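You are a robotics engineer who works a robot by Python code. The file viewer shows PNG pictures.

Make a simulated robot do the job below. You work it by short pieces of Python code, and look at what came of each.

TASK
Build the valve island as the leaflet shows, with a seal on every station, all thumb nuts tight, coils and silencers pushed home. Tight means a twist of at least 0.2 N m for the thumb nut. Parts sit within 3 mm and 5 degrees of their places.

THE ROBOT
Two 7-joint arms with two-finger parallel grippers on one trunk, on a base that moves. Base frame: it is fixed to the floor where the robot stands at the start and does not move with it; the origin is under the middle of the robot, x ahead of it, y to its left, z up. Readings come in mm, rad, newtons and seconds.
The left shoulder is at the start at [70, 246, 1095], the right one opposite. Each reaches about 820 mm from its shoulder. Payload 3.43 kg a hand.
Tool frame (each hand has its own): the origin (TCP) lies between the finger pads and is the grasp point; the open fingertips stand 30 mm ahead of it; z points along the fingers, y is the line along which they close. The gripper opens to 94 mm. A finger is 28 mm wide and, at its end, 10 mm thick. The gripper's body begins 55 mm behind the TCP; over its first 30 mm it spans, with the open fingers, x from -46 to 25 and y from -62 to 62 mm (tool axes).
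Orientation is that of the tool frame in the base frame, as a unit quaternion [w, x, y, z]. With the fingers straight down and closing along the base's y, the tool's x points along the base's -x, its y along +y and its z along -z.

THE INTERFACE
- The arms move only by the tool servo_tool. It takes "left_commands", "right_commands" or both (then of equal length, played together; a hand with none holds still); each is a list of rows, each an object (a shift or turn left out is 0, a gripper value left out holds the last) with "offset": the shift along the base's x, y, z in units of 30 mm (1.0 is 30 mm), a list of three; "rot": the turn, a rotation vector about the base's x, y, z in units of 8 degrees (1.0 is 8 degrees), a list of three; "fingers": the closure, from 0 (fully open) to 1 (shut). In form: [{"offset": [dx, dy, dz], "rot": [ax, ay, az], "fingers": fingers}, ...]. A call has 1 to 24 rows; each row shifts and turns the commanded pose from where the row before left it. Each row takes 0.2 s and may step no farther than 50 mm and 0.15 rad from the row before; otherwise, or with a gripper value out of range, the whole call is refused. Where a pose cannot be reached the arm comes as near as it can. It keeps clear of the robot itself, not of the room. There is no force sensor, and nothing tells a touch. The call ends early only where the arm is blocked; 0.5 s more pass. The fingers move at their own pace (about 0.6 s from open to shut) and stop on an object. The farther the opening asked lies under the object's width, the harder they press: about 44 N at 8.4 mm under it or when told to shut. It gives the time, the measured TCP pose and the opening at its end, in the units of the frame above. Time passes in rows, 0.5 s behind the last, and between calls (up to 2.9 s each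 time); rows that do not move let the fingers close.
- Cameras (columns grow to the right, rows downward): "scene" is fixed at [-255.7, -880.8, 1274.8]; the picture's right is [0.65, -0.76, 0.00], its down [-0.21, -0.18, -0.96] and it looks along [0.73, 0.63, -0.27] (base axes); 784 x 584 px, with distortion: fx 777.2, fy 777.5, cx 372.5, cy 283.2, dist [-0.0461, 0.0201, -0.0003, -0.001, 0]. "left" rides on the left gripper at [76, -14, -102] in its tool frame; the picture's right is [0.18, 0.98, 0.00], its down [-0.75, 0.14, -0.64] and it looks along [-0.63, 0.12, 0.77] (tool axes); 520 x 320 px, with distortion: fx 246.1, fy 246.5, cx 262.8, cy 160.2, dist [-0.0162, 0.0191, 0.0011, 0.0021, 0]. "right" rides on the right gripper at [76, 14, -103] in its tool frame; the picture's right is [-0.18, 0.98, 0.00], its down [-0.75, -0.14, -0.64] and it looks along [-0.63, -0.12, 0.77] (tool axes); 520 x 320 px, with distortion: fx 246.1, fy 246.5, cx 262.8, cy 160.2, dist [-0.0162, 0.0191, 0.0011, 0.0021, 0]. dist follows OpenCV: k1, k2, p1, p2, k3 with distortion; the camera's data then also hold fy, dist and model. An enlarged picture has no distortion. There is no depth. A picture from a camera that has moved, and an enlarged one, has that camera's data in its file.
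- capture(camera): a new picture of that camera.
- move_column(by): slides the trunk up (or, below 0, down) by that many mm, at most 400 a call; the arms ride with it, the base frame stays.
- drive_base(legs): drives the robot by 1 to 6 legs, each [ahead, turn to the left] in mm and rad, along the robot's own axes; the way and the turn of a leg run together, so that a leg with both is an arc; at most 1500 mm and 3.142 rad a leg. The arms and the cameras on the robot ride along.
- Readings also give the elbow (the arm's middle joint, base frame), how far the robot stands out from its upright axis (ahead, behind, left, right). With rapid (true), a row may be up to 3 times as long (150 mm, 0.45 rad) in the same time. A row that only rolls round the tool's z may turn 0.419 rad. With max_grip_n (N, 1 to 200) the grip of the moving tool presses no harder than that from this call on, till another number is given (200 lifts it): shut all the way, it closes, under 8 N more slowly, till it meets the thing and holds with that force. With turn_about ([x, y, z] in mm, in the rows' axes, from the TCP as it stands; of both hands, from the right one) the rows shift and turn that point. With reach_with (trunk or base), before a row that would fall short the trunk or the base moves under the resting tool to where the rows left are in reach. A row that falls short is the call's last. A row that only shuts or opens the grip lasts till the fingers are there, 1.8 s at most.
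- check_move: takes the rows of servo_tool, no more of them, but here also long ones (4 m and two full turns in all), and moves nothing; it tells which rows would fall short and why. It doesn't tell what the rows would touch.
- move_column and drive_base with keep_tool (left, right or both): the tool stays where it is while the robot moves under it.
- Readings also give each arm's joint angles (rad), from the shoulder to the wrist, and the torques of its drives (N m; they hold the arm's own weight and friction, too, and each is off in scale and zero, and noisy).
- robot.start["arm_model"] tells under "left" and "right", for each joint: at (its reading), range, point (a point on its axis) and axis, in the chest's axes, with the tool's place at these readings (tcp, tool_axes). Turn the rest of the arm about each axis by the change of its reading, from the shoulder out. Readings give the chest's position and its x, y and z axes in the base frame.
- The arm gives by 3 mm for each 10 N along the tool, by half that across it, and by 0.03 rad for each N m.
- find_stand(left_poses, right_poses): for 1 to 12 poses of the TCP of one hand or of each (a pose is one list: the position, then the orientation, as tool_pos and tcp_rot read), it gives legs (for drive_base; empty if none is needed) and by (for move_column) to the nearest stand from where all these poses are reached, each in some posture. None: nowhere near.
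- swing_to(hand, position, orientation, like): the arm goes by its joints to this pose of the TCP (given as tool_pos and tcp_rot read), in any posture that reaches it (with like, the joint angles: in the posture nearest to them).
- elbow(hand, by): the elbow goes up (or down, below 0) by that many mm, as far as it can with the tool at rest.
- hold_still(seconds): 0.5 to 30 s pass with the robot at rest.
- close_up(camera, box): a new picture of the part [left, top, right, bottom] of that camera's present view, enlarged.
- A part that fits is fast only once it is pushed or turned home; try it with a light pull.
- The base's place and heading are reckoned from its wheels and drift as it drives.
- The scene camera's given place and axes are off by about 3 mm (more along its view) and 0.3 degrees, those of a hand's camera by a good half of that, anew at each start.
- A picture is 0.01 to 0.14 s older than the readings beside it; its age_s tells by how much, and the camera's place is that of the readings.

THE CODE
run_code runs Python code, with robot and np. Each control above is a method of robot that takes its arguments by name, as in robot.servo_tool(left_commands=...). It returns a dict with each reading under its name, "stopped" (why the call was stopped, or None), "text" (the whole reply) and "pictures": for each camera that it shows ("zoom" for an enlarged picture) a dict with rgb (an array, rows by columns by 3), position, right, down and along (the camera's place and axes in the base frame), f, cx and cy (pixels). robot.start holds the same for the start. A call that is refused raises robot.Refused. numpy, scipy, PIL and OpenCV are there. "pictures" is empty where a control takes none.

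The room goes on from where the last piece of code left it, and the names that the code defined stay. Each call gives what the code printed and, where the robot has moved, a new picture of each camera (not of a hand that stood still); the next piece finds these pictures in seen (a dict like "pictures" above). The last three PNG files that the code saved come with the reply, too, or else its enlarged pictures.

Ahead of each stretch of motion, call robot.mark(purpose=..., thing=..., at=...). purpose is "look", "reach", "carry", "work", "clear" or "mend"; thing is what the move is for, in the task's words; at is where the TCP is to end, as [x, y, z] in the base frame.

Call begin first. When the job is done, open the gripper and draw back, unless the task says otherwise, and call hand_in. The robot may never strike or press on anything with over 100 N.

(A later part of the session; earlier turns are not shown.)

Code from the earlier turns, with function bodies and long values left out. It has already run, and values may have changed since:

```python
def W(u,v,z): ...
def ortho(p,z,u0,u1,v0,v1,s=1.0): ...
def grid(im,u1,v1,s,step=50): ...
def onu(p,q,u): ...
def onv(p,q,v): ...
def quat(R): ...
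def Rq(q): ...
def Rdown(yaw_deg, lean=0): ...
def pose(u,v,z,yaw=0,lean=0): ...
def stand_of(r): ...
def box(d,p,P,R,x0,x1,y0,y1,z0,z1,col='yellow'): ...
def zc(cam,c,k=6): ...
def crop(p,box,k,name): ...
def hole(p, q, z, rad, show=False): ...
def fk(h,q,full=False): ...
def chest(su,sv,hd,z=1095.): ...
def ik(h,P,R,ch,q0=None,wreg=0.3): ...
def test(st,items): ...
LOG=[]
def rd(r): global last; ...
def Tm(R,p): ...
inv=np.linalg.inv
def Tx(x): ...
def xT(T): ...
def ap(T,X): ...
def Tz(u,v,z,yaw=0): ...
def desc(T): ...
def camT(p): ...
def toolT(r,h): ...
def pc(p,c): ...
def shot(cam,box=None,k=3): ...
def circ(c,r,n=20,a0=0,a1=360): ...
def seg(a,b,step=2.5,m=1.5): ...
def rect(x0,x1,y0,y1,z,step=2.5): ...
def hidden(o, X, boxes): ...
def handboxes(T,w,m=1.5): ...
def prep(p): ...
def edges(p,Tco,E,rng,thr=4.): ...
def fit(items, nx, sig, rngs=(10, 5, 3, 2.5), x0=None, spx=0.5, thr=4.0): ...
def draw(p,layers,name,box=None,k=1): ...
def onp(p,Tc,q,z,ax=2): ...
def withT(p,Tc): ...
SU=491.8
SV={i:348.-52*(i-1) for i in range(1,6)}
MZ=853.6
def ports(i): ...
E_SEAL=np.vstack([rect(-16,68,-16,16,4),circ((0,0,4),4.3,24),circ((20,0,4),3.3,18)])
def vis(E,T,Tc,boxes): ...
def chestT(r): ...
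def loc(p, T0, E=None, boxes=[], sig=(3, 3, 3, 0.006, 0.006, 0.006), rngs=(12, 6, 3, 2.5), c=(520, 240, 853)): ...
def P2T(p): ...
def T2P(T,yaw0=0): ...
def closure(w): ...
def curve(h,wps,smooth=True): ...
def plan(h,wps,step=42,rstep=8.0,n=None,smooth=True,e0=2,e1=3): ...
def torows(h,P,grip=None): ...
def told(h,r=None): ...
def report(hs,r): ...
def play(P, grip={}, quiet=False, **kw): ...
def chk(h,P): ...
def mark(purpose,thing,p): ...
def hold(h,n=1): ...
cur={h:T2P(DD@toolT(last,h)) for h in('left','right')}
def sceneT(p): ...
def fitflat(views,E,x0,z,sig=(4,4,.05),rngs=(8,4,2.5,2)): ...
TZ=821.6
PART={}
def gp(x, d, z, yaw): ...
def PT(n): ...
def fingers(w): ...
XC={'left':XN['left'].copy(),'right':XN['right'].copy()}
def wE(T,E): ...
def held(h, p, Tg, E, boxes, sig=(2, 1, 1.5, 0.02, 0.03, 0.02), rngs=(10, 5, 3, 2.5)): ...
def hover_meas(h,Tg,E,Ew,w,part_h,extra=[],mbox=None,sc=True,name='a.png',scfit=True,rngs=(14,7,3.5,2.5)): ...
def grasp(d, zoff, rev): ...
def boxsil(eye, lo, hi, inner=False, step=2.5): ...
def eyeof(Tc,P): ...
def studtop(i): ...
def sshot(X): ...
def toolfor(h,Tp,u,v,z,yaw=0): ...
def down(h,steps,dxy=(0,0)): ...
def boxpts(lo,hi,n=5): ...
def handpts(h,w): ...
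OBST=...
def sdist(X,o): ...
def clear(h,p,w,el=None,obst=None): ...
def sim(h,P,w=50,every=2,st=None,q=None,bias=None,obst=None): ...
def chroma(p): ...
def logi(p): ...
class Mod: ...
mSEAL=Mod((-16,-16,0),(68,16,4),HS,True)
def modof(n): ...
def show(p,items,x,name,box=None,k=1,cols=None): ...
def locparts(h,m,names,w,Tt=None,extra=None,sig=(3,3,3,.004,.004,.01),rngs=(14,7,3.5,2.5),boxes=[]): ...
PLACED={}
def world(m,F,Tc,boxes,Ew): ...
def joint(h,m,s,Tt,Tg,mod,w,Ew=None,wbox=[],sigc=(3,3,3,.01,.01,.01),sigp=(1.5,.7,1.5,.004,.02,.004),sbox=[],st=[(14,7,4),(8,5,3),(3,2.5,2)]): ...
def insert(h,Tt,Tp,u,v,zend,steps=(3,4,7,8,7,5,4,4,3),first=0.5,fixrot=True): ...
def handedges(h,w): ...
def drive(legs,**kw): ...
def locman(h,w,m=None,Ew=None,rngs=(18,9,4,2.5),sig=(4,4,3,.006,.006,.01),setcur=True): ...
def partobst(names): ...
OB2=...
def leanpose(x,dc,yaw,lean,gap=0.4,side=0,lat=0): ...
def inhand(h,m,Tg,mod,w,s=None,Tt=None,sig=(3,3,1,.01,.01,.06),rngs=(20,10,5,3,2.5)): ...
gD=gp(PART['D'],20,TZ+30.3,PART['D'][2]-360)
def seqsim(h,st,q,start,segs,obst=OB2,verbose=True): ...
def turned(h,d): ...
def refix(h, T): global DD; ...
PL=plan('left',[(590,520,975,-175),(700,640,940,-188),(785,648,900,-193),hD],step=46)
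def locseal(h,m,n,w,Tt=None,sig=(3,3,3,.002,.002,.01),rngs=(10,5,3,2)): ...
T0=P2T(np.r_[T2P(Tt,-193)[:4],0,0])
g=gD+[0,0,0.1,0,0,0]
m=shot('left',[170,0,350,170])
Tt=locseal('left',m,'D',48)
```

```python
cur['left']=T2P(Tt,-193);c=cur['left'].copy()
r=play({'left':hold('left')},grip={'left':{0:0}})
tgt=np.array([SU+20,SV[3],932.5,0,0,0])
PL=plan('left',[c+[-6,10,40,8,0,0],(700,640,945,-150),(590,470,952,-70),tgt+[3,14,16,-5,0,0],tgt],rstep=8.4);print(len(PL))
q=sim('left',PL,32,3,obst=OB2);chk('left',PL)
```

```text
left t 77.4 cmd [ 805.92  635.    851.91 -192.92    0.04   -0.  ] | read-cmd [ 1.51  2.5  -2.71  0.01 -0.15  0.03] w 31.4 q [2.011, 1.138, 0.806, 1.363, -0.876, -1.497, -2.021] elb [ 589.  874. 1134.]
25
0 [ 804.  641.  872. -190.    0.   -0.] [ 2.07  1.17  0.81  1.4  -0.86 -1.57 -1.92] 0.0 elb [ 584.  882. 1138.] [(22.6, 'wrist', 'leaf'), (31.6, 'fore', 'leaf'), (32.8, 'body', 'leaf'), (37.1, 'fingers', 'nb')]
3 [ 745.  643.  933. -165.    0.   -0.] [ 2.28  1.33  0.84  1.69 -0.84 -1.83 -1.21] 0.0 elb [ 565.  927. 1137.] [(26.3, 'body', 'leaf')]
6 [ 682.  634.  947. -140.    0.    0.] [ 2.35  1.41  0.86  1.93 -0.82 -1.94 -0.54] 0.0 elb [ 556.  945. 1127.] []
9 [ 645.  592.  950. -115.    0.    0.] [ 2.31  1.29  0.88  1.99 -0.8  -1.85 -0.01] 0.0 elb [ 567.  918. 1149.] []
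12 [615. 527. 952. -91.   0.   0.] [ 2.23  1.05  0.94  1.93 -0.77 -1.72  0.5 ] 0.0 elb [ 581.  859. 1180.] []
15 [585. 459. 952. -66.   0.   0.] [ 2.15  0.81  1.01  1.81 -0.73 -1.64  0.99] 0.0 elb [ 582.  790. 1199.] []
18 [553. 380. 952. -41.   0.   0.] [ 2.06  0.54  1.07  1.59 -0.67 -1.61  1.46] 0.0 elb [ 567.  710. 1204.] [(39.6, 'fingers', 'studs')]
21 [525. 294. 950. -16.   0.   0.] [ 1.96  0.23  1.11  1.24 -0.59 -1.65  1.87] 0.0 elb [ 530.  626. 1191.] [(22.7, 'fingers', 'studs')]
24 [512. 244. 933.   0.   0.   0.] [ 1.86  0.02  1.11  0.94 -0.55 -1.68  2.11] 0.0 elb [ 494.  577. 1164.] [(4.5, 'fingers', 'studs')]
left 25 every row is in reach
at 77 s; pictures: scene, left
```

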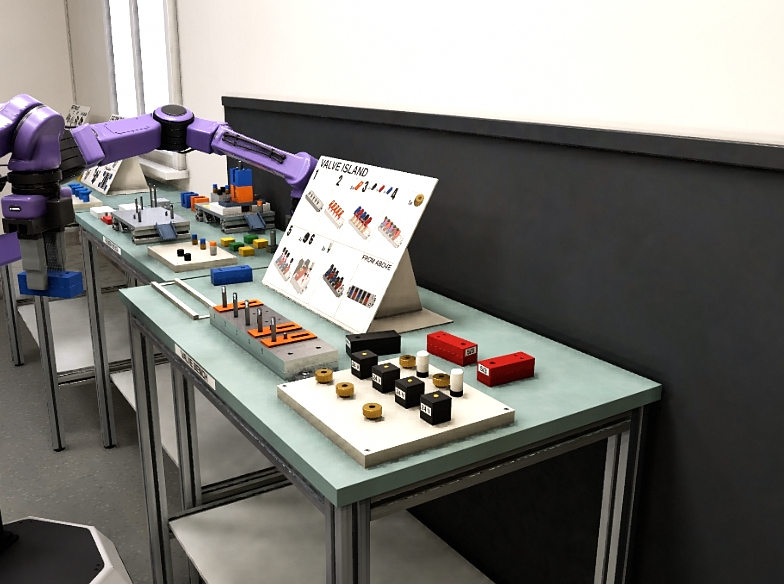

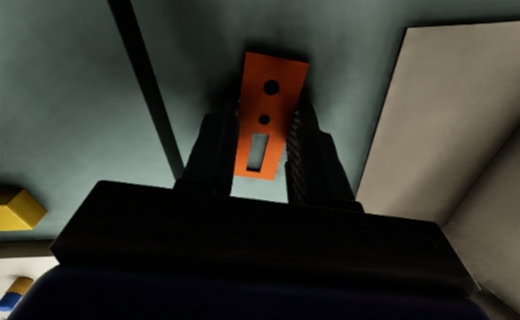

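```python
mark('carry','seal',tgt);r=play({'left':PL})
m=shot('left');s=sshot([SU+20,SV[3],895])
Tt,Tp=joint('left',m,s,P2T(cur['left']),grasp(20,30.2,False),mSEAL,32,sigc=(4,4,3,.006,.006,.01),st=[(20,10,5),(8,5,3),(3,2.5,2)])
```

```text
left t 83.7 cmd [511.8 244.  932.5   0.    0.    0. ] | read-cmd [ 2.57 -1.06 -2.1  -0.27 -0.52  0.42] w 31.4 q [2.047, -0.133, 0.653, 0.929, -0.112, -1.468, 1.848] elb [ 453.  564. 1202.]
tool [510.8  244.07 931.99  -0.32  -0.38   0.56] d [-1.    0.07 -0.51 -0.32 -0.38  0.56]
in hand [  19.63    0.01   29.38  179.72   -0.23 -179.8 ] {'n': 259, 'of': 283, 'med': 0.35, 'inl': 0.72, 'sd': array([0.05, 0.06, 0.04, 0.03, 0.02, 0.05])}
PART [490.97 243.9  902.74  -0.84   0.61  -0.53]
at 84 s; pictures: scene, left, a.png, b.png
```

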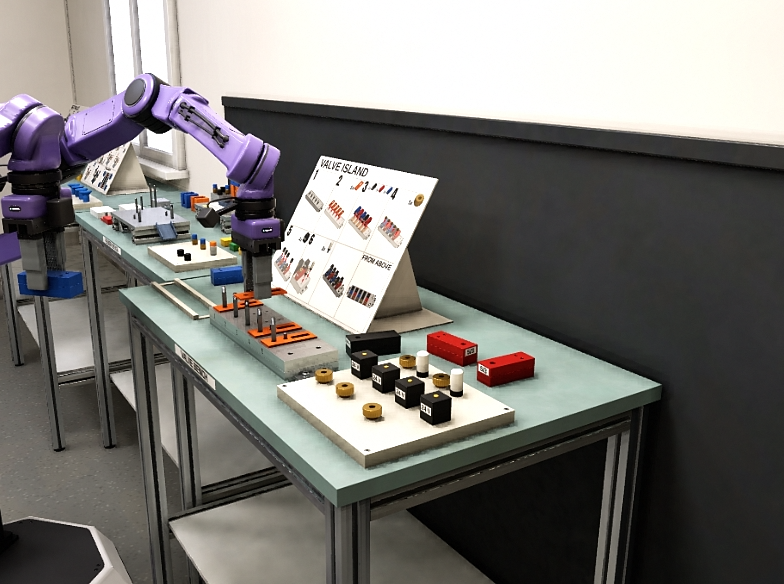

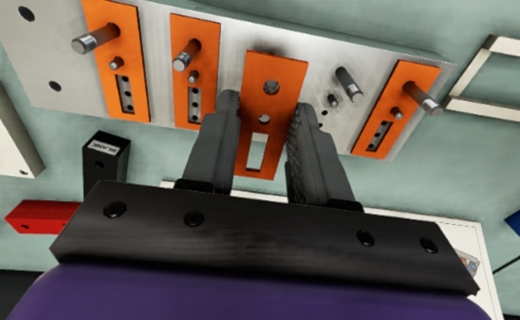

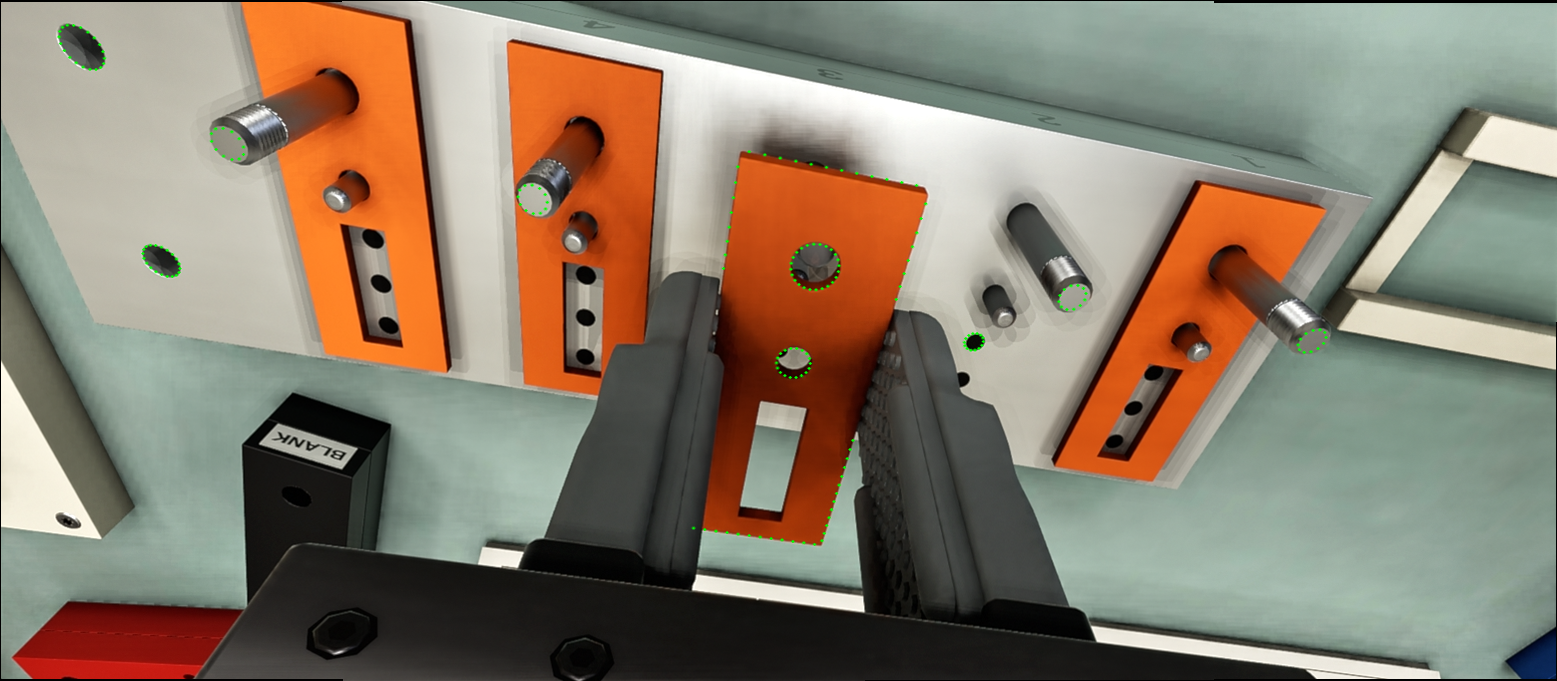

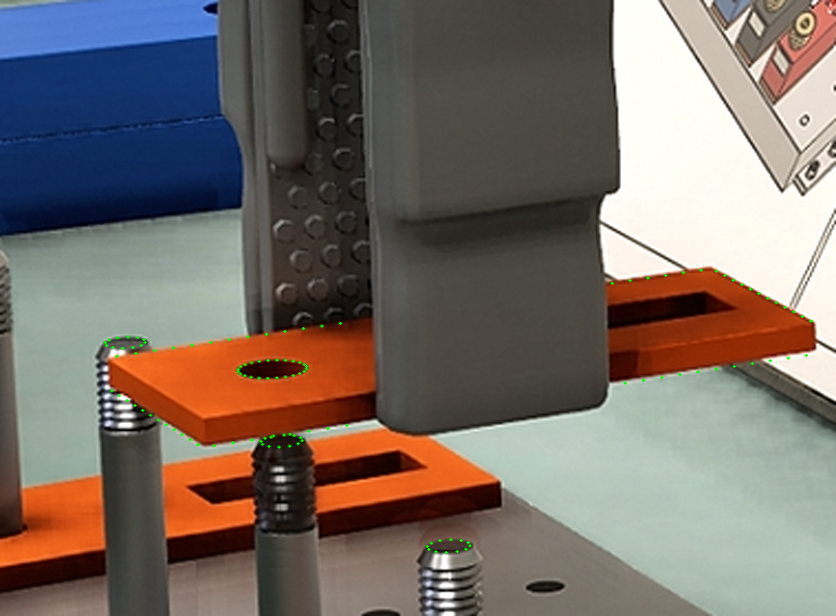

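```python
def insert(h,Tt,Tp,u,v,zend,steps=(3,4,7,8,7,5,4,4,3),first=2.0,yaw=0,fy=True):
    # translation (and yaw) only
    cur[h]=T2P(Tt,cur[h][3]);P0=Tt@Tp;d=desc(P0);dy=(yaw-d[5]+180)%360-180 if fy else 0
    Dm=Tz(u,v,-first,dy)@Tz(-d[0],-d[1],0,0);t1=T2P(Dm@Tt,cur[h][3])
    st=np.array(steps,float);st*=(d[2]-first-zend)/st.sum()
    return play({h:np.array([t1]+[t1-[0,0,z,0,0,0] for z in np.cumsum(st)])})
mark('carry','seal',toolfor('left',Tp,SU,SV[3],MZ))
r=insert('left',Tt,Tp,SU,SV[3],MZ+0.2,first=3)
m=shot('left');s=sshot([SU+20,SV[3],865])
Tt,Tp=joint('left',m,s,P2T(cur['left']),Tp,mSEAL,32)
```

```text
left t 86.0 cmd [511.63 244.35 883.05   0.2   -0.38   0.56] | read-cmd [ 3.44  1.19  0.55  0.46 -0.03 -0.16] w 31.4 q [1.976, -0.141, 0.628, 0.939, -0.175, -1.367, 1.836] elb [ 459.  559. 1184.]
tool [510.93 245.   884.     0.63  -0.21   0.54] d [-0.7   0.65  0.95  0.42  0.18 -0.02]
in hand [  19.47    0.     29.16  179.61   -0.5  -179.92] {'n': 140, 'of': 211, 'med': 0.3, 'inl': 0.8, 'sd': array([0.04, 0.04, 0.04, 0.03, 0.02, 0.06])}
PART [491.36 244.51 854.91  -0.92   0.7    0.55]
at 86 s; pictures: scene, left, a.png, b.png
```

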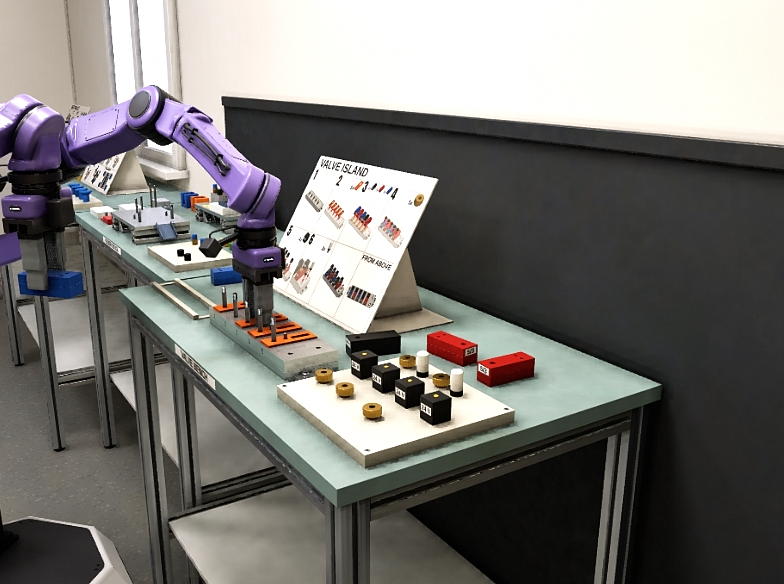

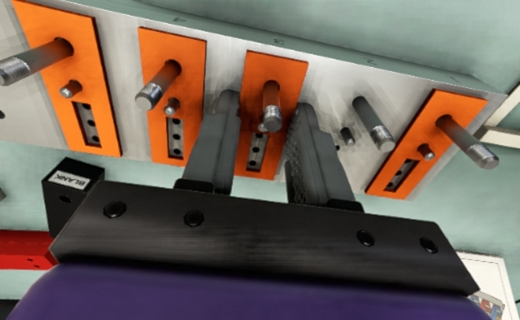

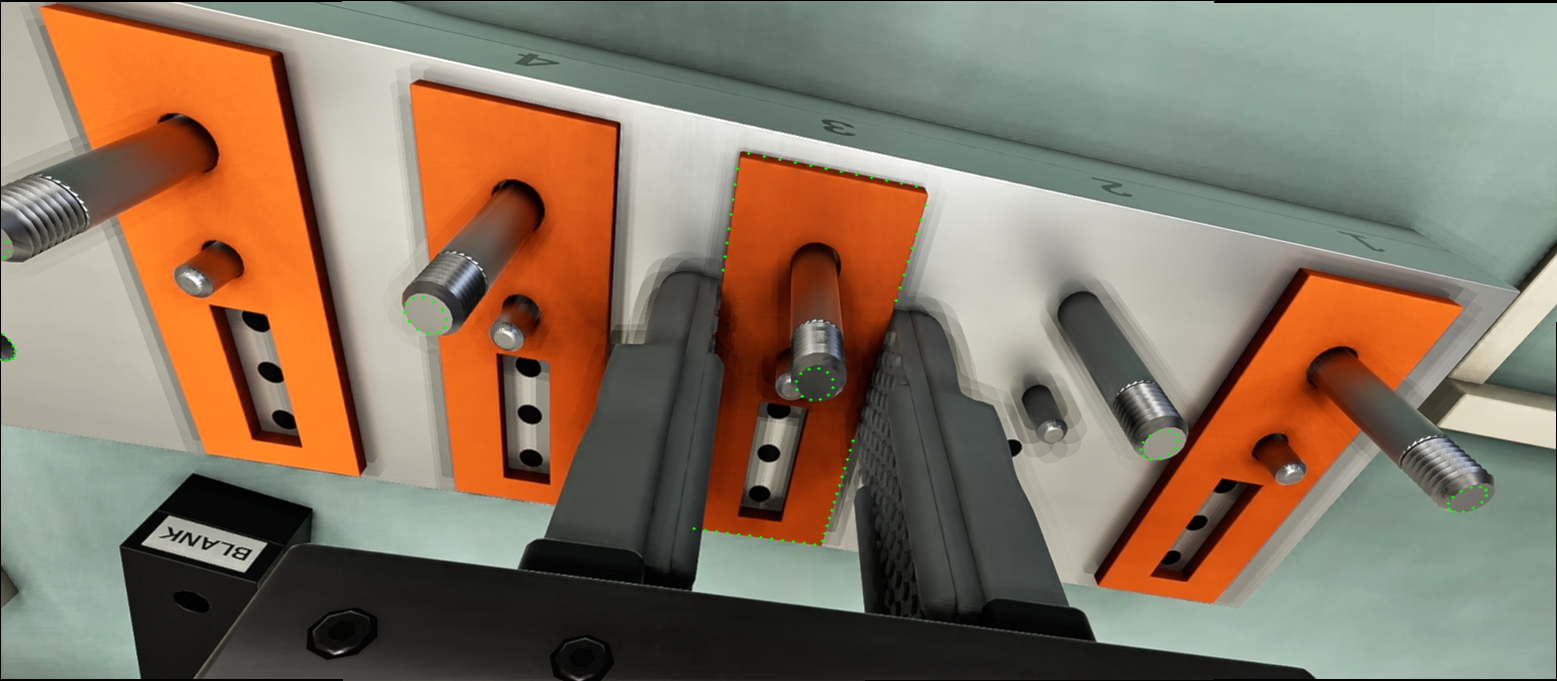

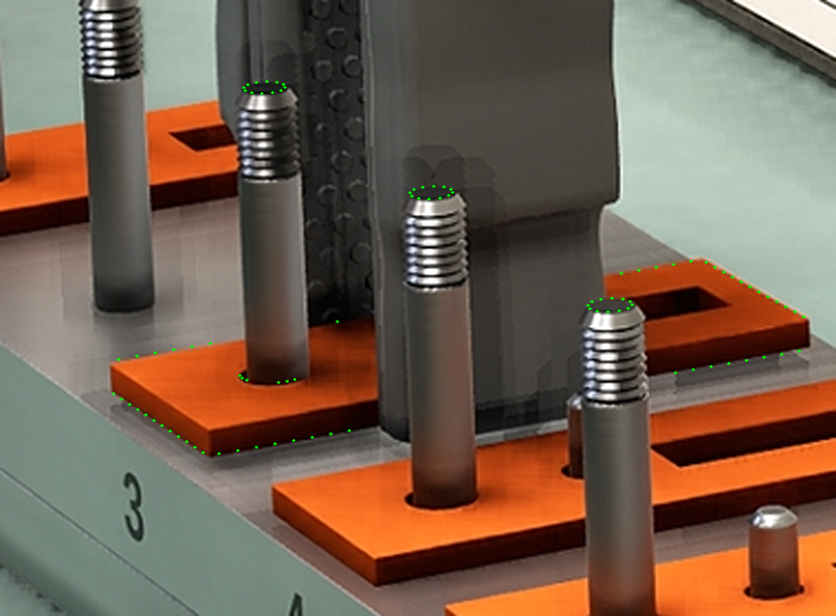

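```python
c=cur['left'].copy()
PART['E']=np.array([897.7,510.6,-86.])
gE=leanpose(PART['E'],2,-86,31,gap=.4,side=-1,lat=0);print(gE,ap(P2T(gE),[0,0,-190.]))
hE=gE+[-12,35,24,0,0,0]
PL=plan('left',[c+[0,0,25,0,0,0],c+[3,8,62,-2,0,0],(610,490,960,-30,0),(715,650,935,-58,8),(805,650,905,-76,23),(868,600,885,-85,30,-1),hE],step=46,rstep=8.4);print(len(PL))
q=sim('left',PL,46,1,obst=OB2);sim('left',[gE],46,1,q=q,obst=OB2);chk('left',np.vstack([PL,gE]))
```

```text
[897.08 512.01 854.92 -86.    31.    -1.  ] [ 886.94  609.38 1017.76]
19
0 [512. 244. 906.   0.  -0.   1.] [ 2.02 -0.14  0.65  0.94 -0.15 -1.41  1.85] 0.0 elb [ 457.  563. 1193.] [(-0.7, 'fingers', 'studs'), (21.4, 'fingers', 'man')]
1 [516. 257. 947.  -3.  -0.   1.] [ 2.11 -0.09  0.67  1.01 -0.13 -1.47  1.82] 0.0 elb [ 461.  579. 1220.] [(19.2, 'fingers', 'studs')]
2 [532. 299. 953.  -8.  -0.   0.] [ 2.23  0.04  0.65  1.24 -0.17 -1.38  1.69] 0.0 elb [ 477.  614. 1250.] [(29.7, 'fingers', 'studs')]
3 [547. 342. 956. -13.  -0.   0.] [ 2.32  0.15  0.6   1.42 -0.21 -1.31  1.57] 0.0 elb [ 489.  648. 1271.] []
4 [564. 384. 958. -17.  -0.   0.] [ 2.41  0.25  0.55  1.57 -0.26 -1.26  1.45] 0.0 elb [ 498.  683. 1287.] []
5 [581. 426. 959. -22.  -0.   0.] [ 2.49  0.35  0.48  1.69 -0.3  -1.23  1.32] 0.0 elb [ 504.  718. 1297.] []
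6 [599. 468. 960. -27.  -0.   0.] [ 2.57  0.44  0.39  1.79 -0.34 -1.21  1.18] 0.0 elb [ 508.  752. 1303.] []
7 [619. 509. 960. -33.   0.   0.] [ 2.66  0.52  0.29  1.86 -0.38 -1.19  1.02] 0.0 elb [ 509.  786. 1305.] []
8 [638. 551. 957. -38.   1.   0.] [ 2.75  0.6   0.17  1.92 -0.44 -1.17  0.85] 0.0 elb [ 507.  819. 1306.] []
9 [658. 591. 952. -43.   3.   0.] [ 2.85  0.66  0.03  1.97 -0.5  -1.13  0.67] 0.0 elb [ 503.  851. 1303.] [(38.4, 'fingers', 'leaf')]
10 [682. 629. 945. -50.   5.   0.] [ 2.94  0.72 -0.12  1.98 -0.55 -1.07  0.44] 0.0 elb [ 499.  878. 1298.] []
11 [713. 650. 935. -58.   8.   0.] [ 2.95  0.73 -0.22  1.92 -0.53 -0.98  0.13] 0.0 elb [ 501.  883. 1294.] []
12 [744. 650. 926. -65.  12.   0.] [ 2.9   0.8  -0.22  1.83 -0.52 -0.92 -0.1 ] 0.0 elb [ 515.  889. 1276.] []
13 [775. 650. 915. -71.  18.   0.] [ 2.85  0.9  -0.2   1.72 -0.49 -0.88 -0.34] 0.0 elb [ 530.  899. 1252.] []
14 [810. 650. 903. -77.  24.  -0.] [ 2.74  1.01 -0.11  1.56 -0.39 -0.9  -0.6 ] 0.0 elb [ 548.  904. 1220.] []
15 [847. 627. 892. -82.  28.  -1.] [ 2.45  1.01  0.11  1.33 -0.2  -0.94 -0.84] 0.0 elb [ 571.  876. 1194.] []
16 [873. 591. 883. -85.  30.  -1.] [ 2.18  0.92  0.29  1.1  -0.02 -1.   -0.96] 0.0 elb [ 588.  833. 1173.] [(29.3, 'fingers', 'foot'), (33.8, 'body', 'wall')]
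17 [883. 562. 880. -86.  31.  -1.] [ 2.05  0.85  0.37  0.98  0.05 -1.03 -0.97] 0.0 elb [ 594.  805. 1160.] [(21.5, 'fingers', 'foot'), (24.1, 'body', 'wall'), (30.7, 'fingers', 'wall'), (30.7, 'wrist', 'wall')]
18 [885. 547. 879. -86.  31.  -1.] [ 2.    0.81  0.4   0.92  0.07 -1.04 -0.96] 0.0 elb [ 595.  791. 1155.] [(20.5, 'fingers', 'foot'), (21.5, 'body', 'wall'), (28.1, 'fingers', 'wall'), (28.1, 'wrist', 'wall')]
0 [897. 512. 855. -86.  31.  -1.] [ 1.79  0.68  0.5   0.66  0.17 -1.11 -0.96] 0.0 elb [ 597.  747. 1117.] [(9.5, 'body', 'wall'), (12.9, 'fingers', 'foot'), (16.1, 'fingers', 'wall'), (16.1, 'wrist', 'wall')]
left 20 every row is in reach
at 86 s; pictures: scene
```

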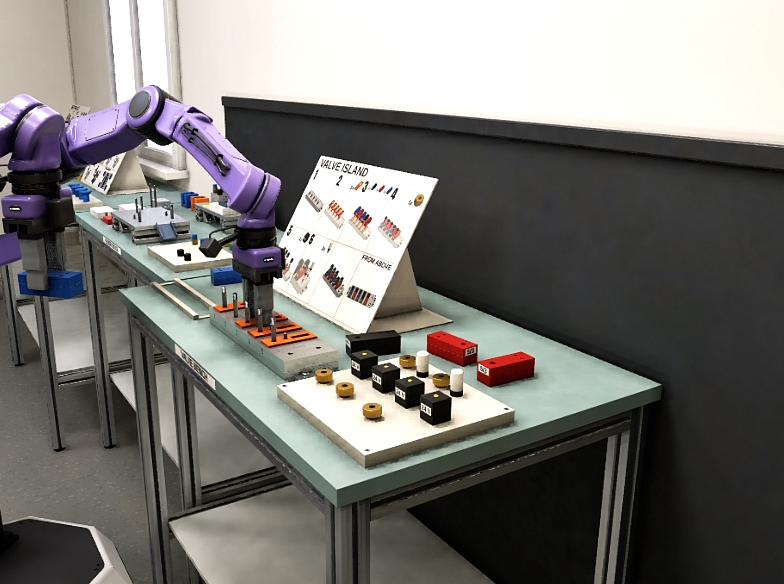

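```python
mark('clear','seal',c+[0,0,60,0,0,0])
r=play({'left':hold('left')},grip={'left':{0:46}},quiet=True)
PLACED['s3']=(mSEAL,Tz(SU,SV[3],MZ))
mark('reach','seal behind the leaflet',gE)
r=play({'left':PL})
m=shot('left');Tc=P2T(cur['left'])@XC['left']
draw(m,[(inv(Tc)@PT('E'),E_SEAL,(0,255,0))],'a.png')
```

```text
left t 91.0 cmd [885.08 547.01 878.92 -86.    31.    -1.  ] | read-cmd [ 4.43 -0.21  0.68  0.33 -0.18 -0.06] w 46.0 q [1.906, 0.909, 0.702, 0.904, -0.223, -1.1, -0.815] elb [ 595.  809. 1130.]
at 91 s; pictures: scene, left, a.png
```

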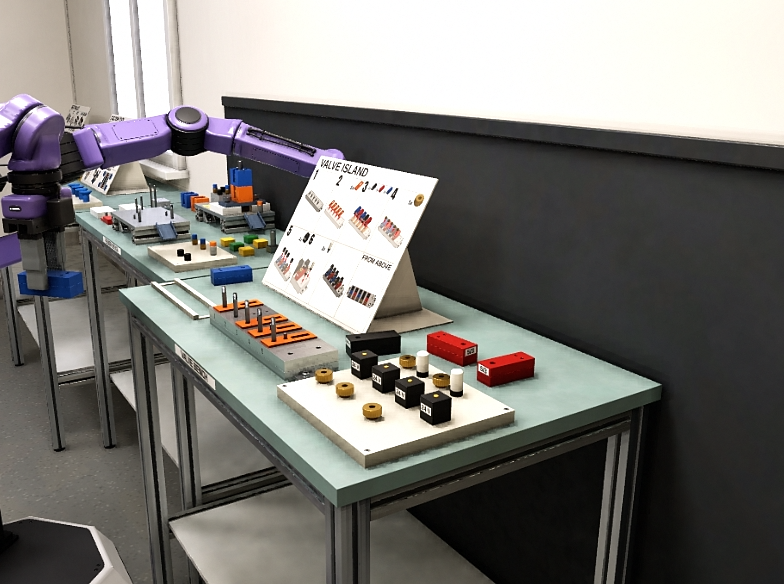

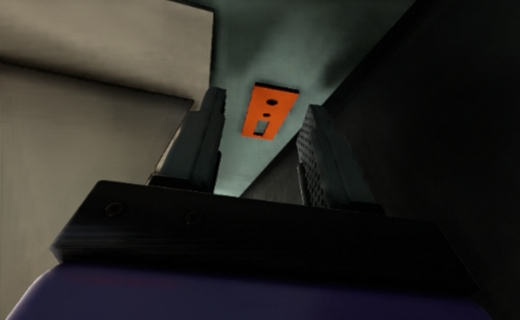

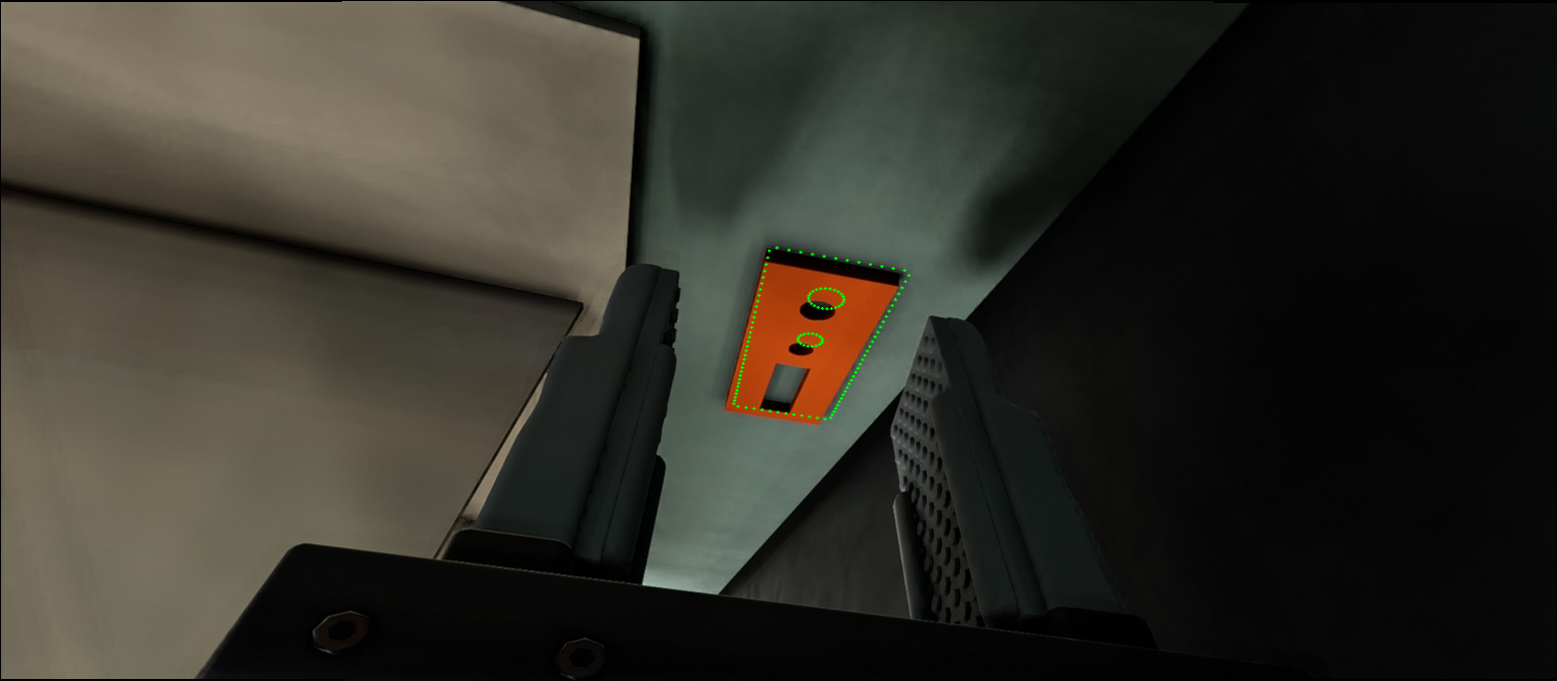

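```python
T0=P2T(np.r_[cur['left'][:3],told('left')[3:]]);X=XC['left']
x0=onp(m,T0@X,(817,311),TZ+4);x1=onp(m,T0@X,(801,349),TZ+4);print(x0,x1)
E0=np.array([x0[0],x0[1],np.degrees(np.arctan2(*(x1-x0)[[1,0]]))])
F=lambda x: inv(Tz(0,0,x[3])@T0@X)@Tz(E0[0]+x[0],E0[1]+x[1],TZ,E0[2]+np.degrees(x[2]))
items=[(m,F,E_SEAL)];x,i=fit(items,4,np.array([4,4,.05,2]),(8,4,2.5,2));print(x,i)
PART['E']=E0+[x[0],x[1],np.degrees(x[2])];Tt=Tz(0,0,x[3])@T0;print(PART['E'],T2P(Tt,-86))
print('back edge',[onp(m,Tt@X,q,TZ) for q in [(1248,3),(968,320),(720,593)]],'foot',[onp(m,Tt@X,q,TZ+3) for q in [(639,38),(627,262)]])
show(m,items,x,'a.png',box=(650,200,1000,480),k=3)
```

```text
[897.45 505.01 825.6 ] [898.51 485.5  825.6 ]
[ 0.37 -1.78 -0.    1.34] {'n': 132, 'of': 132, 'med': 0.07, 'inl': 1.0, 'sd': array([0.04, 0.15, 0.  , 0.09])}
[897.83 503.23 -87.11] [885.08 547.01 880.26 -85.67  30.82  -1.06]
back edge [array([936.21, 597.58, 821.6 ]), array([937.31, 507.08, 821.6 ]), array([937.5 ,  91.12, 821.6 ])] foot [array([849.91, 566.54, 824.6 ]), array([850.4 , 505.21, 824.6 ])]
at 91 s; pictures: a.png
```

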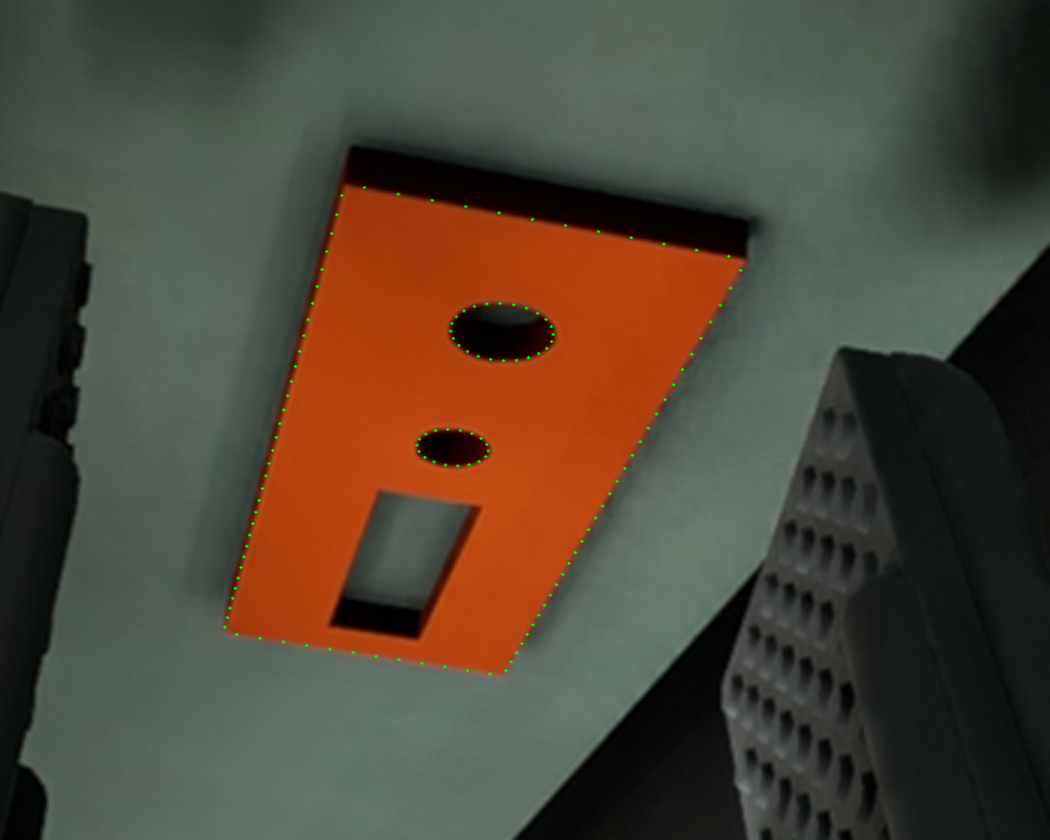

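```python
cur['left']=T2P(Tt,-86)
gE=leanpose(PART['E'],1,-86.8,30.8,gap=.8,side=-1.06,lat=-0.7);print(gE)
PL=plan('left',[gE+[-1.5,8,11,0,0,0],gE],step=16)
sim('left',PL,46,1,obst=OB2);chk('left',PL)
r=play({'left':PL})
m=shot('left',[170,20,350,190]);T0=P2T(np.r_[cur['left'][:4],told('left')[4:]]);Tt=locseal('left',m,'E',46,T0)
print('corners',[ap(inv(PT('E'))@Tt,[14,y,30.]) for y in(-23,23)],[l['left_joint torques'] for l in LOG[-2:]])
```

```text
[896.44 505.49 855.33 -86.8   30.8   -1.06]
0 [887. 540. 879. -86.  31.  -1.] [ 1.9   0.89  0.71  0.89 -0.22 -1.1  -0.81] 0.0 elb [ 599.  803. 1131.] [(19.2, 'body', 'wall'), (21.2, 'fingers', 'foot'), (25.8, 'fingers', 'wall'), (25.9, 'wrist', 'wall')]
1 [892. 527. 875. -87.  31.  -1.] [ 1.84  0.84  0.74  0.81 -0.17 -1.13 -0.83] 0.0 elb [ 600.  785. 1123.] [(15.0, 'body', 'wall'), (17.9, 'fingers', 'foot'), (20.8, 'wrist', 'wall'), (21.7, 'fingers', 'wall')]
2 [895. 514. 867. -87.  31.  -1.] [ 1.77  0.78  0.76  0.72 -0.13 -1.15 -0.84] 0.0 elb [ 601.  768. 1112.] [(11.7, 'body', 'wall'), (13.6, 'fingers', 'foot'), (17.2, 'wrist', 'wall'), (18.6, 'fingers', 'wall')]
3 [896. 508. 860. -87.  31.  -1.] [ 1.73  0.75  0.78  0.67 -0.11 -1.16 -0.85] 0.0 elb [ 600.  759. 1105.] [(10.5, 'body', 'wall'), (11.9, 'fingers', 'foot'), (15.9, 'wrist', 'wall'), (17.3, 'fingers', 'wall')]
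4 [896. 505. 855. -87.  31.  -1.] [ 1.71  0.74  0.78  0.65 -0.1  -1.16 -0.86] 0.0 elb [ 600.  754. 1101.] [(10.1, 'body', 'wall'), (12.3, 'fingers', 'foot'), (15.5, 'wrist', 'wall'), (16.9, 'fingers', 'wall')]
left 5 every row is in reach
left t 92.5 cmd [896.44 505.49 855.33 -86.8   30.8   -1.06] | read-cmd [ 1.91  1.38 -3.03  0.04  0.04  0.03] w 46.0 q [1.696, 0.731, 0.791, 0.616, -0.093, -1.169, -0.869] elb [ 598.  752. 1096.]
tool [895.39 506.62 854.5  -86.74  30.89  -1.04] d [-1.05  1.13 -0.84  0.06  0.09  0.02] {'n': 132, 'of': 132, 'med': 0.13, 'inl': 1.0, 'sd': array([0.06, 0.05, 0.13])}
corners [array([  0.23, -24.69,  -0.39]), array([-0.49, 21.29,  0.33])] [[15.4, -5.02, 7.01, -4.74, 0.28, 0.18, -0.12], [17.05, -1.96, 4.85, -5.66, 0.36, 0.21, -0.13]]
at 92 s; pictures: scene, left, a.png
```

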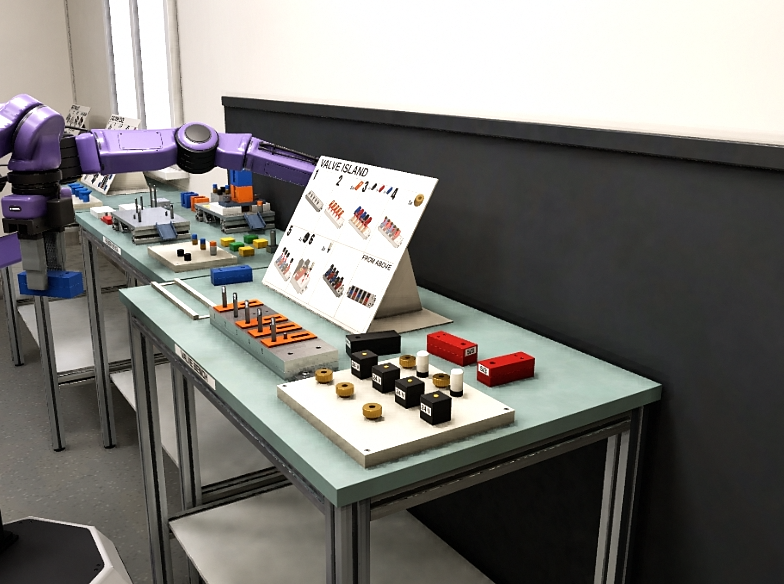

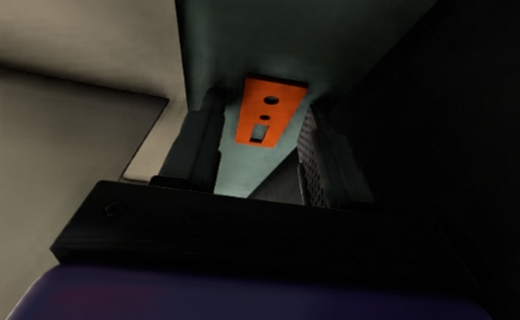

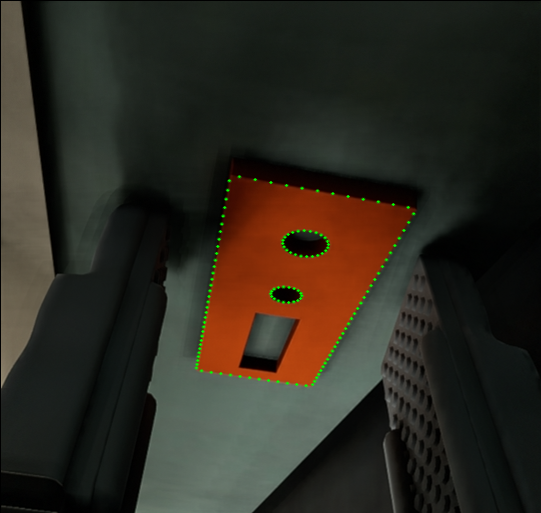

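```python
cur['left']=T2P(Tt,-86);c=cur['left'].copy()
r=play({'left':hold('left')},grip={'left':{0:0}})
m=shot('left',[170,20,350,190])
Tg=inv(Tt)@PT('E')@Tz(0,-1.7,0,0.3)
items=[(m,lambda x: inv(XC['left'])@Tg@Tx(x),vis(E_SEAL,Tg,XC['left'],handboxes(np.eye(4),32,1)))]
x,i=fit(items,6,np.array([2,2,1,.01,.02,.06]),(12,6,3,2));Tp=Tg@Tx(x);print(desc(Tp),i,'world',desc(Tt@Tp));show(m,items,x,'a.png',k=1.5)
tgt=T2P(Tz(SU,SV[2],897.1+7)@inv(Tp),0);print(tgt)
PL=plan('left',[c+[-8,22,22,0,0,0],(868,605,890,-85,31,-1),(805,645,915,-76,31,-1),(710,625,950,-58,31,-1),(590,480,965,-28,31,-1),tgt+[4,16,18,-3,0,0],tgt],step=44);print(len(PL))
q=sim('left',PL,32,1,obst=OB2);sim('left',[tgt-[0,0,50,0,0,0]],46,1,q=q,obst=OBST);chk('left',np.vstack([PL,tgt-[0,0,50,0,0,0]]))
```

```text
left t 93.0 cmd [895.39 506.62 854.5  -86.74  30.89  -1.04] | read-cmd [ 2.83  0.32 -2.1  -0.2  -0.06 -0.04] w 30.9 q [1.696, 0.731, 0.791, 0.616, -0.091, -1.168, -0.871] elb [ 598.  752. 1096.]
[  13.5    -0.08   29.22  178.73  -31.63 -179.88] {'n': 96, 'of': 97, 'med': 0.18, 'inl': 0.98, 'sd': array([0.21, 0.04, 0.13, 0.  , 0.  , 0.  ])} world [896.03 503.23 822.49  -0.32   0.74 -86.3 ]
[487.96 295.4  936.06  -0.64  31.63  -1.42]
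18
0 [890. 520. 871. -87.  31.  -1.] [ 1.81  0.82  0.75  0.79 -0.17 -1.13 -0.83] 0.0 elb [ 600.  780. 1119.] [(16.2, 'body', 'wall'), (18.0, 'fingers', 'foot'), (21.7, 'wrist', 'wall'), (28.5, 'fingers', 'wedge')]
1 [881. 559. 883. -86.  31.  -1.] [ 1.96  0.97  0.69  0.99 -0.27 -1.09 -0.81] 0.0 elb [ 596.  827. 1137.] [(24.9, 'fingers', 'foot'), (26.0, 'body', 'wall'), (31.9, 'wrist', 'wall'), (39.7, 'fingers', 'wall')]
2 [870. 601. 889. -85.  31.  -1.] [ 2.1   1.12  0.63  1.15 -0.39 -1.09 -0.76] 0.0 elb [ 586.  873. 1141.] [(36.7, 'body', 'wall')]
3 [842. 631. 901. -82.  31.  -1.] [ 2.3   1.33  0.61  1.39 -0.68 -1.11 -0.53] 0.0 elb [ 565.  930. 1128.] []
4 [804. 645. 915. -76.  31.  -1.] [ 2.4   1.57  0.71  1.64 -0.99 -1.24 -0.18] 0.0 elb [ 538.  975. 1088.] []
5 [765. 641. 932. -69.  31.  -1.] [ 2.42  1.71  0.8   1.87 -1.17 -1.35  0.16] 0.0 elb [ 520.  993. 1061.] []
6 [726. 630. 946. -61.  31.  -1.] [ 2.42  1.77  0.86  2.06 -1.29 -1.44  0.49] 0.0 elb [ 511. 1001. 1049.] [(24.9, 'fingers', 'leaf')]
7 [690. 614. 954. -53.  31.  -1.] [ 2.42  1.76  0.87  2.21 -1.38 -1.5   0.82] 0.0 elb [ 513.  999. 1053.] [(27.6, 'fingers', 'leaf')]
8 [659. 584. 959. -46.  31.  -1.] [ 2.41  1.61  0.85  2.29 -1.44 -1.52  1.17] 0.0 elb [ 533.  981. 1084.] [(27.4, 'fingers', 'leaf')]
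9 [634. 549. 962. -39.  31.  -1.] [ 2.38  1.4   0.86  2.31 -1.45 -1.51  1.49] 0.0 elb [ 557.  944. 1128.] []
10 [611. 512. 964. -33.  31.  -1.] [ 2.34  1.16  0.89  2.28 -1.43 -1.52  1.78] 0.0 elb [ 572.  893. 1170.] []
11 [587. 476. 965. -27.  31.  -1.] [ 2.3   0.94  0.93  2.21 -1.36 -1.54  2.02] 0.0 elb [ 576.  836. 1203.] []
12 [563. 440. 965. -22.  31.  -1.] [ 2.26  0.73  0.97  2.12 -1.28 -1.57  2.22] 0.0 elb [ 569.  780. 1224.] []
13 [539. 404. 963. -17.  31.  -1.] [ 2.22  0.54  1.01  2.   -1.19 -1.61  2.37] 0.0 elb [ 554.  727. 1235.] []
14 [517. 367. 961. -12.  31.  -1.] [ 2.18  0.36  1.04  1.85 -1.1  -1.65  2.48] 0.0 elb [ 534.  677. 1237.] [(34.6, 'fingers', 'studs')]
15 [498. 328. 957.  -6.  32.  -1.] [ 2.13  0.19  1.05  1.66 -1.01 -1.71  2.56] 0.0 elb [ 509.  632. 1230.] [(25.4, 'fingers', 'studs')]
16 [490. 304. 948.  -2.  32.  -1.] [ 2.08  0.08  1.05  1.51 -0.96 -1.74  2.61] 0.0 elb [ 491.  604. 1218.] [(16.3, 'fingers', 'studs')]
17 [488. 295. 936.  -1.  32.  -1.] [ 2.05  0.04  1.04  1.45 -0.96 -1.74  2.63] 0.0 elb [ 486.  593. 1209.] [(4.6, 'fingers', 'studs')]
0 [488. 295. 886.  -1.  32.  -1.] [ 1.96  0.01  1.    1.44 -1.05 -1.67  2.65] 0.0 elb [ 488.  582. 1184.] []
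left 19 every row is in reach
at 93 s; pictures: scene, left, a.png
```

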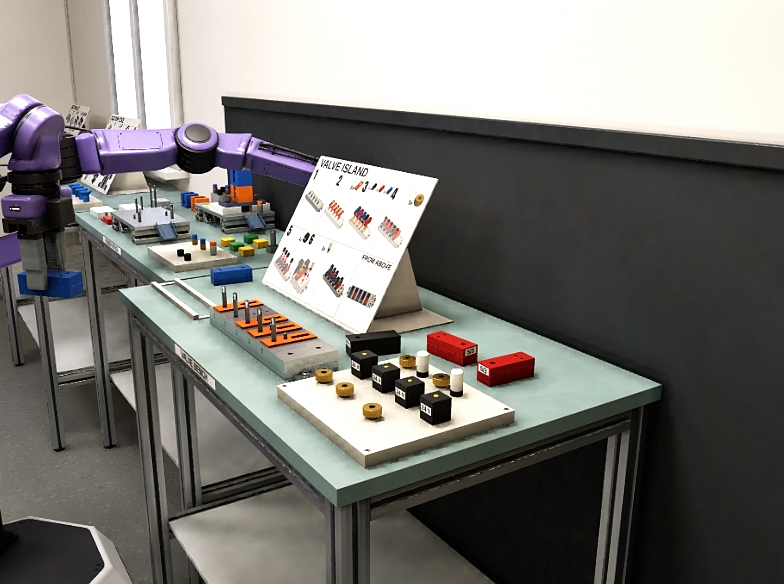

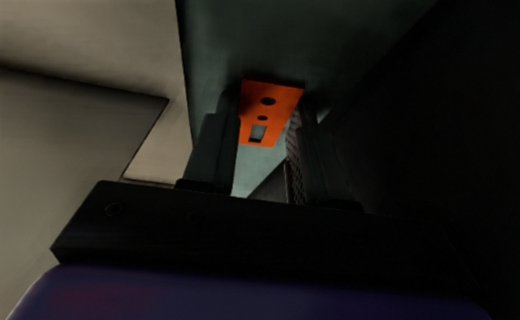

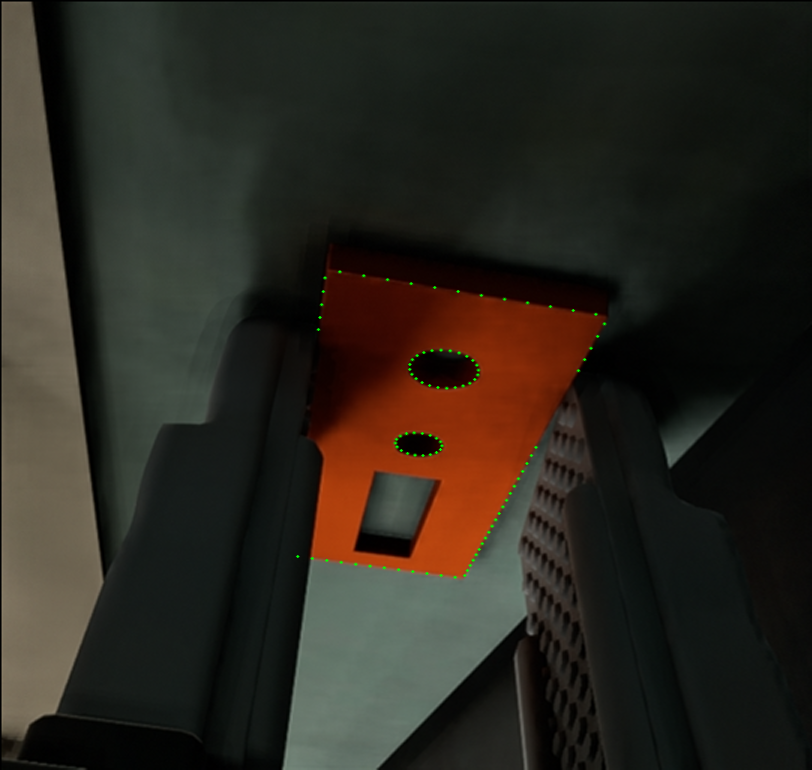

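```python
def heldclear(P,Tp,mod,obst=None):
    X=ap(Tp,boxpts(mod.lo,mod.hi,9));out=[]
    Q=np.vstack([P[:1]]+[np.linspace(P[i],P[i+1],4)[1:] for i in range(len(P)-1)])
    for n,o in (obst or OB2).items():
        d=[float(sdist(ap(P2T(p),X),o).min()) for p in Q];k=int(np.argmin(d))
        if d[k]<40: out.append((round(d[k],1),n,Q[k,:3].round()))
    print('held:',out)
PL=plan('left',[c+[-8,24,24,0,0,0],(870,615,892,-85,31,-1),(805,672,918,-80,31,-1),(700,672,950,-68,31,-1),(610,585,962,-50,31,-1),(560,450,965,-25,31,-1),tgt+[4,16,18,-3,0,0],tgt],step=44);print(len(PL))
q=sim('left',PL,32,1,obst=OB2);heldclear(PL,Tp,mSEAL);chk('left',np.vstack([PL,tgt-[0,0,50,0,0,0]]))
```

```text
20
0 [891. 519. 871. -87.  31.  -1.] [ 1.81  0.81  0.75  0.78 -0.16 -1.13 -0.83] 0.0 elb [ 600.  779. 1119.] [(15.7, 'body', 'wall'), (18.3, 'fingers', 'foot'), (21.2, 'wrist', 'wall'), (28.8, 'fingers', 'wedge')]
1 [882. 557. 884. -86.  31.  -1.] [ 1.95  0.96  0.69  0.97 -0.26 -1.1  -0.81] 0.0 elb [ 597.  824. 1136.] [(24.4, 'body', 'wall'), (26.4, 'fingers', 'foot'), (30.2, 'wrist', 'wall'), (38.1, 'fingers', 'wall')]
2 [875. 599. 889. -86.  31.  -1.] [ 2.07  1.09  0.64  1.11 -0.36 -1.1  -0.78] 0.0 elb [ 588.  866. 1140.] [(31.7, 'body', 'wall'), (39.0, 'fingers', 'foot'), (39.0, 'wrist', 'wall')]
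3 [858. 636. 898. -84.  31.  -1.] [ 2.24  1.27  0.6   1.28 -0.54 -1.13 -0.67] 0.0 elb [ 572.  915. 1134.] []
4 [829. 664. 910. -82.  31.  -1.] [ 2.38  1.51  0.68  1.48 -0.8  -1.26 -0.44] 0.0 elb [ 546.  964. 1100.] []
5 [790. 672. 923. -79.  31.  -1.] [ 2.41  1.71  0.8   1.7  -0.99 -1.4  -0.19] 0.0 elb [ 520.  993. 1062.] []
6 [750. 672. 937. -74.  31.  -1.] [ 2.4   1.84  0.9   1.91 -1.09 -1.5   0.05] 0.0 elb [ 499. 1009. 1036.] []
7 [710. 672. 948. -69.  31.  -1.] [ 2.38  1.95  0.98  2.1  -1.16 -1.59  0.28] 0.0 elb [ 478. 1020. 1017.] []
8 [671. 661. 955. -63.  31.  -1.] [ 2.37  1.99  1.01  2.28 -1.23 -1.64  0.54] 0.0 elb [ 469. 1024. 1010.] []
9 [641. 631. 959. -58.  31.  -1.] [ 2.37  1.91  0.98  2.39 -1.32 -1.62  0.81] 0.0 elb [ 485. 1017. 1026.] []
10 [617. 596. 961. -52.  31.  -1.] [ 2.36  1.74  0.94  2.44 -1.39 -1.59  1.11] 0.0 elb [ 515.  999. 1060.] []
11 [597. 559. 963. -45.  31.  -1.] [ 2.33  1.49  0.94  2.44 -1.44 -1.56  1.46] 0.0 elb [ 548.  961. 1109.] []
12 [583. 519. 964. -37.  31.  -1.] [ 2.29  1.22  0.96  2.37 -1.43 -1.56  1.77] 0.0 elb [ 572.  904. 1157.] []
13 [571. 479. 965. -30.  31.  -1.] [ 2.25  0.97  0.99  2.27 -1.37 -1.58  2.03] 0.0 elb [ 579.  841. 1192.] []
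14 [555. 440. 965. -23.  31.  -1.] [ 2.21  0.75  1.03  2.14 -1.29 -1.61  2.22] 0.0 elb [ 574.  781. 1214.] []
15 [536. 402. 964. -18.  31.  -1.] [ 2.18  0.56  1.06  2.   -1.2  -1.65  2.38] 0.0 elb [ 560.  726. 1226.] []
16 [516. 365. 962. -12.  31.  -1.] [ 2.14  0.38  1.08  1.84 -1.11 -1.7   2.49] 0.0 elb [ 539.  677. 1228.] [(34.7, 'fingers', 'studs')]
17 [498. 327. 957.  -6.  32.  -1.] [ 2.1   0.2   1.09  1.65 -1.02 -1.75  2.58] 0.0 elb [ 514.  632. 1223.] [(25.7, 'fingers', 'studs')]
18 [490. 303. 947.  -2.  32.  -1.] [ 2.05  0.09  1.08  1.51 -0.97 -1.78  2.63] 0.0 elb [ 497.  604. 1211.] [(16.1, 'fingers', 'studs')]
19 [488. 295. 936.  -1.  32.  -1.] [ 2.02  0.05  1.07  1.45 -0.98 -1.78  2.64] 0.0 elb [ 491.  594. 1202.] [(4.6, 'fingers', 'studs')]
held: [(22.5, 'leaf', array([651., 641., 957.])), (32.7, 'wedge', array([882., 557., 884.])), (26.4, 'foot', array([891., 519., 871.])), (6.1, 'studs', array([488., 295., 936.]))]
left 21 every row is in reach
at 93 s; pictures: scene
```

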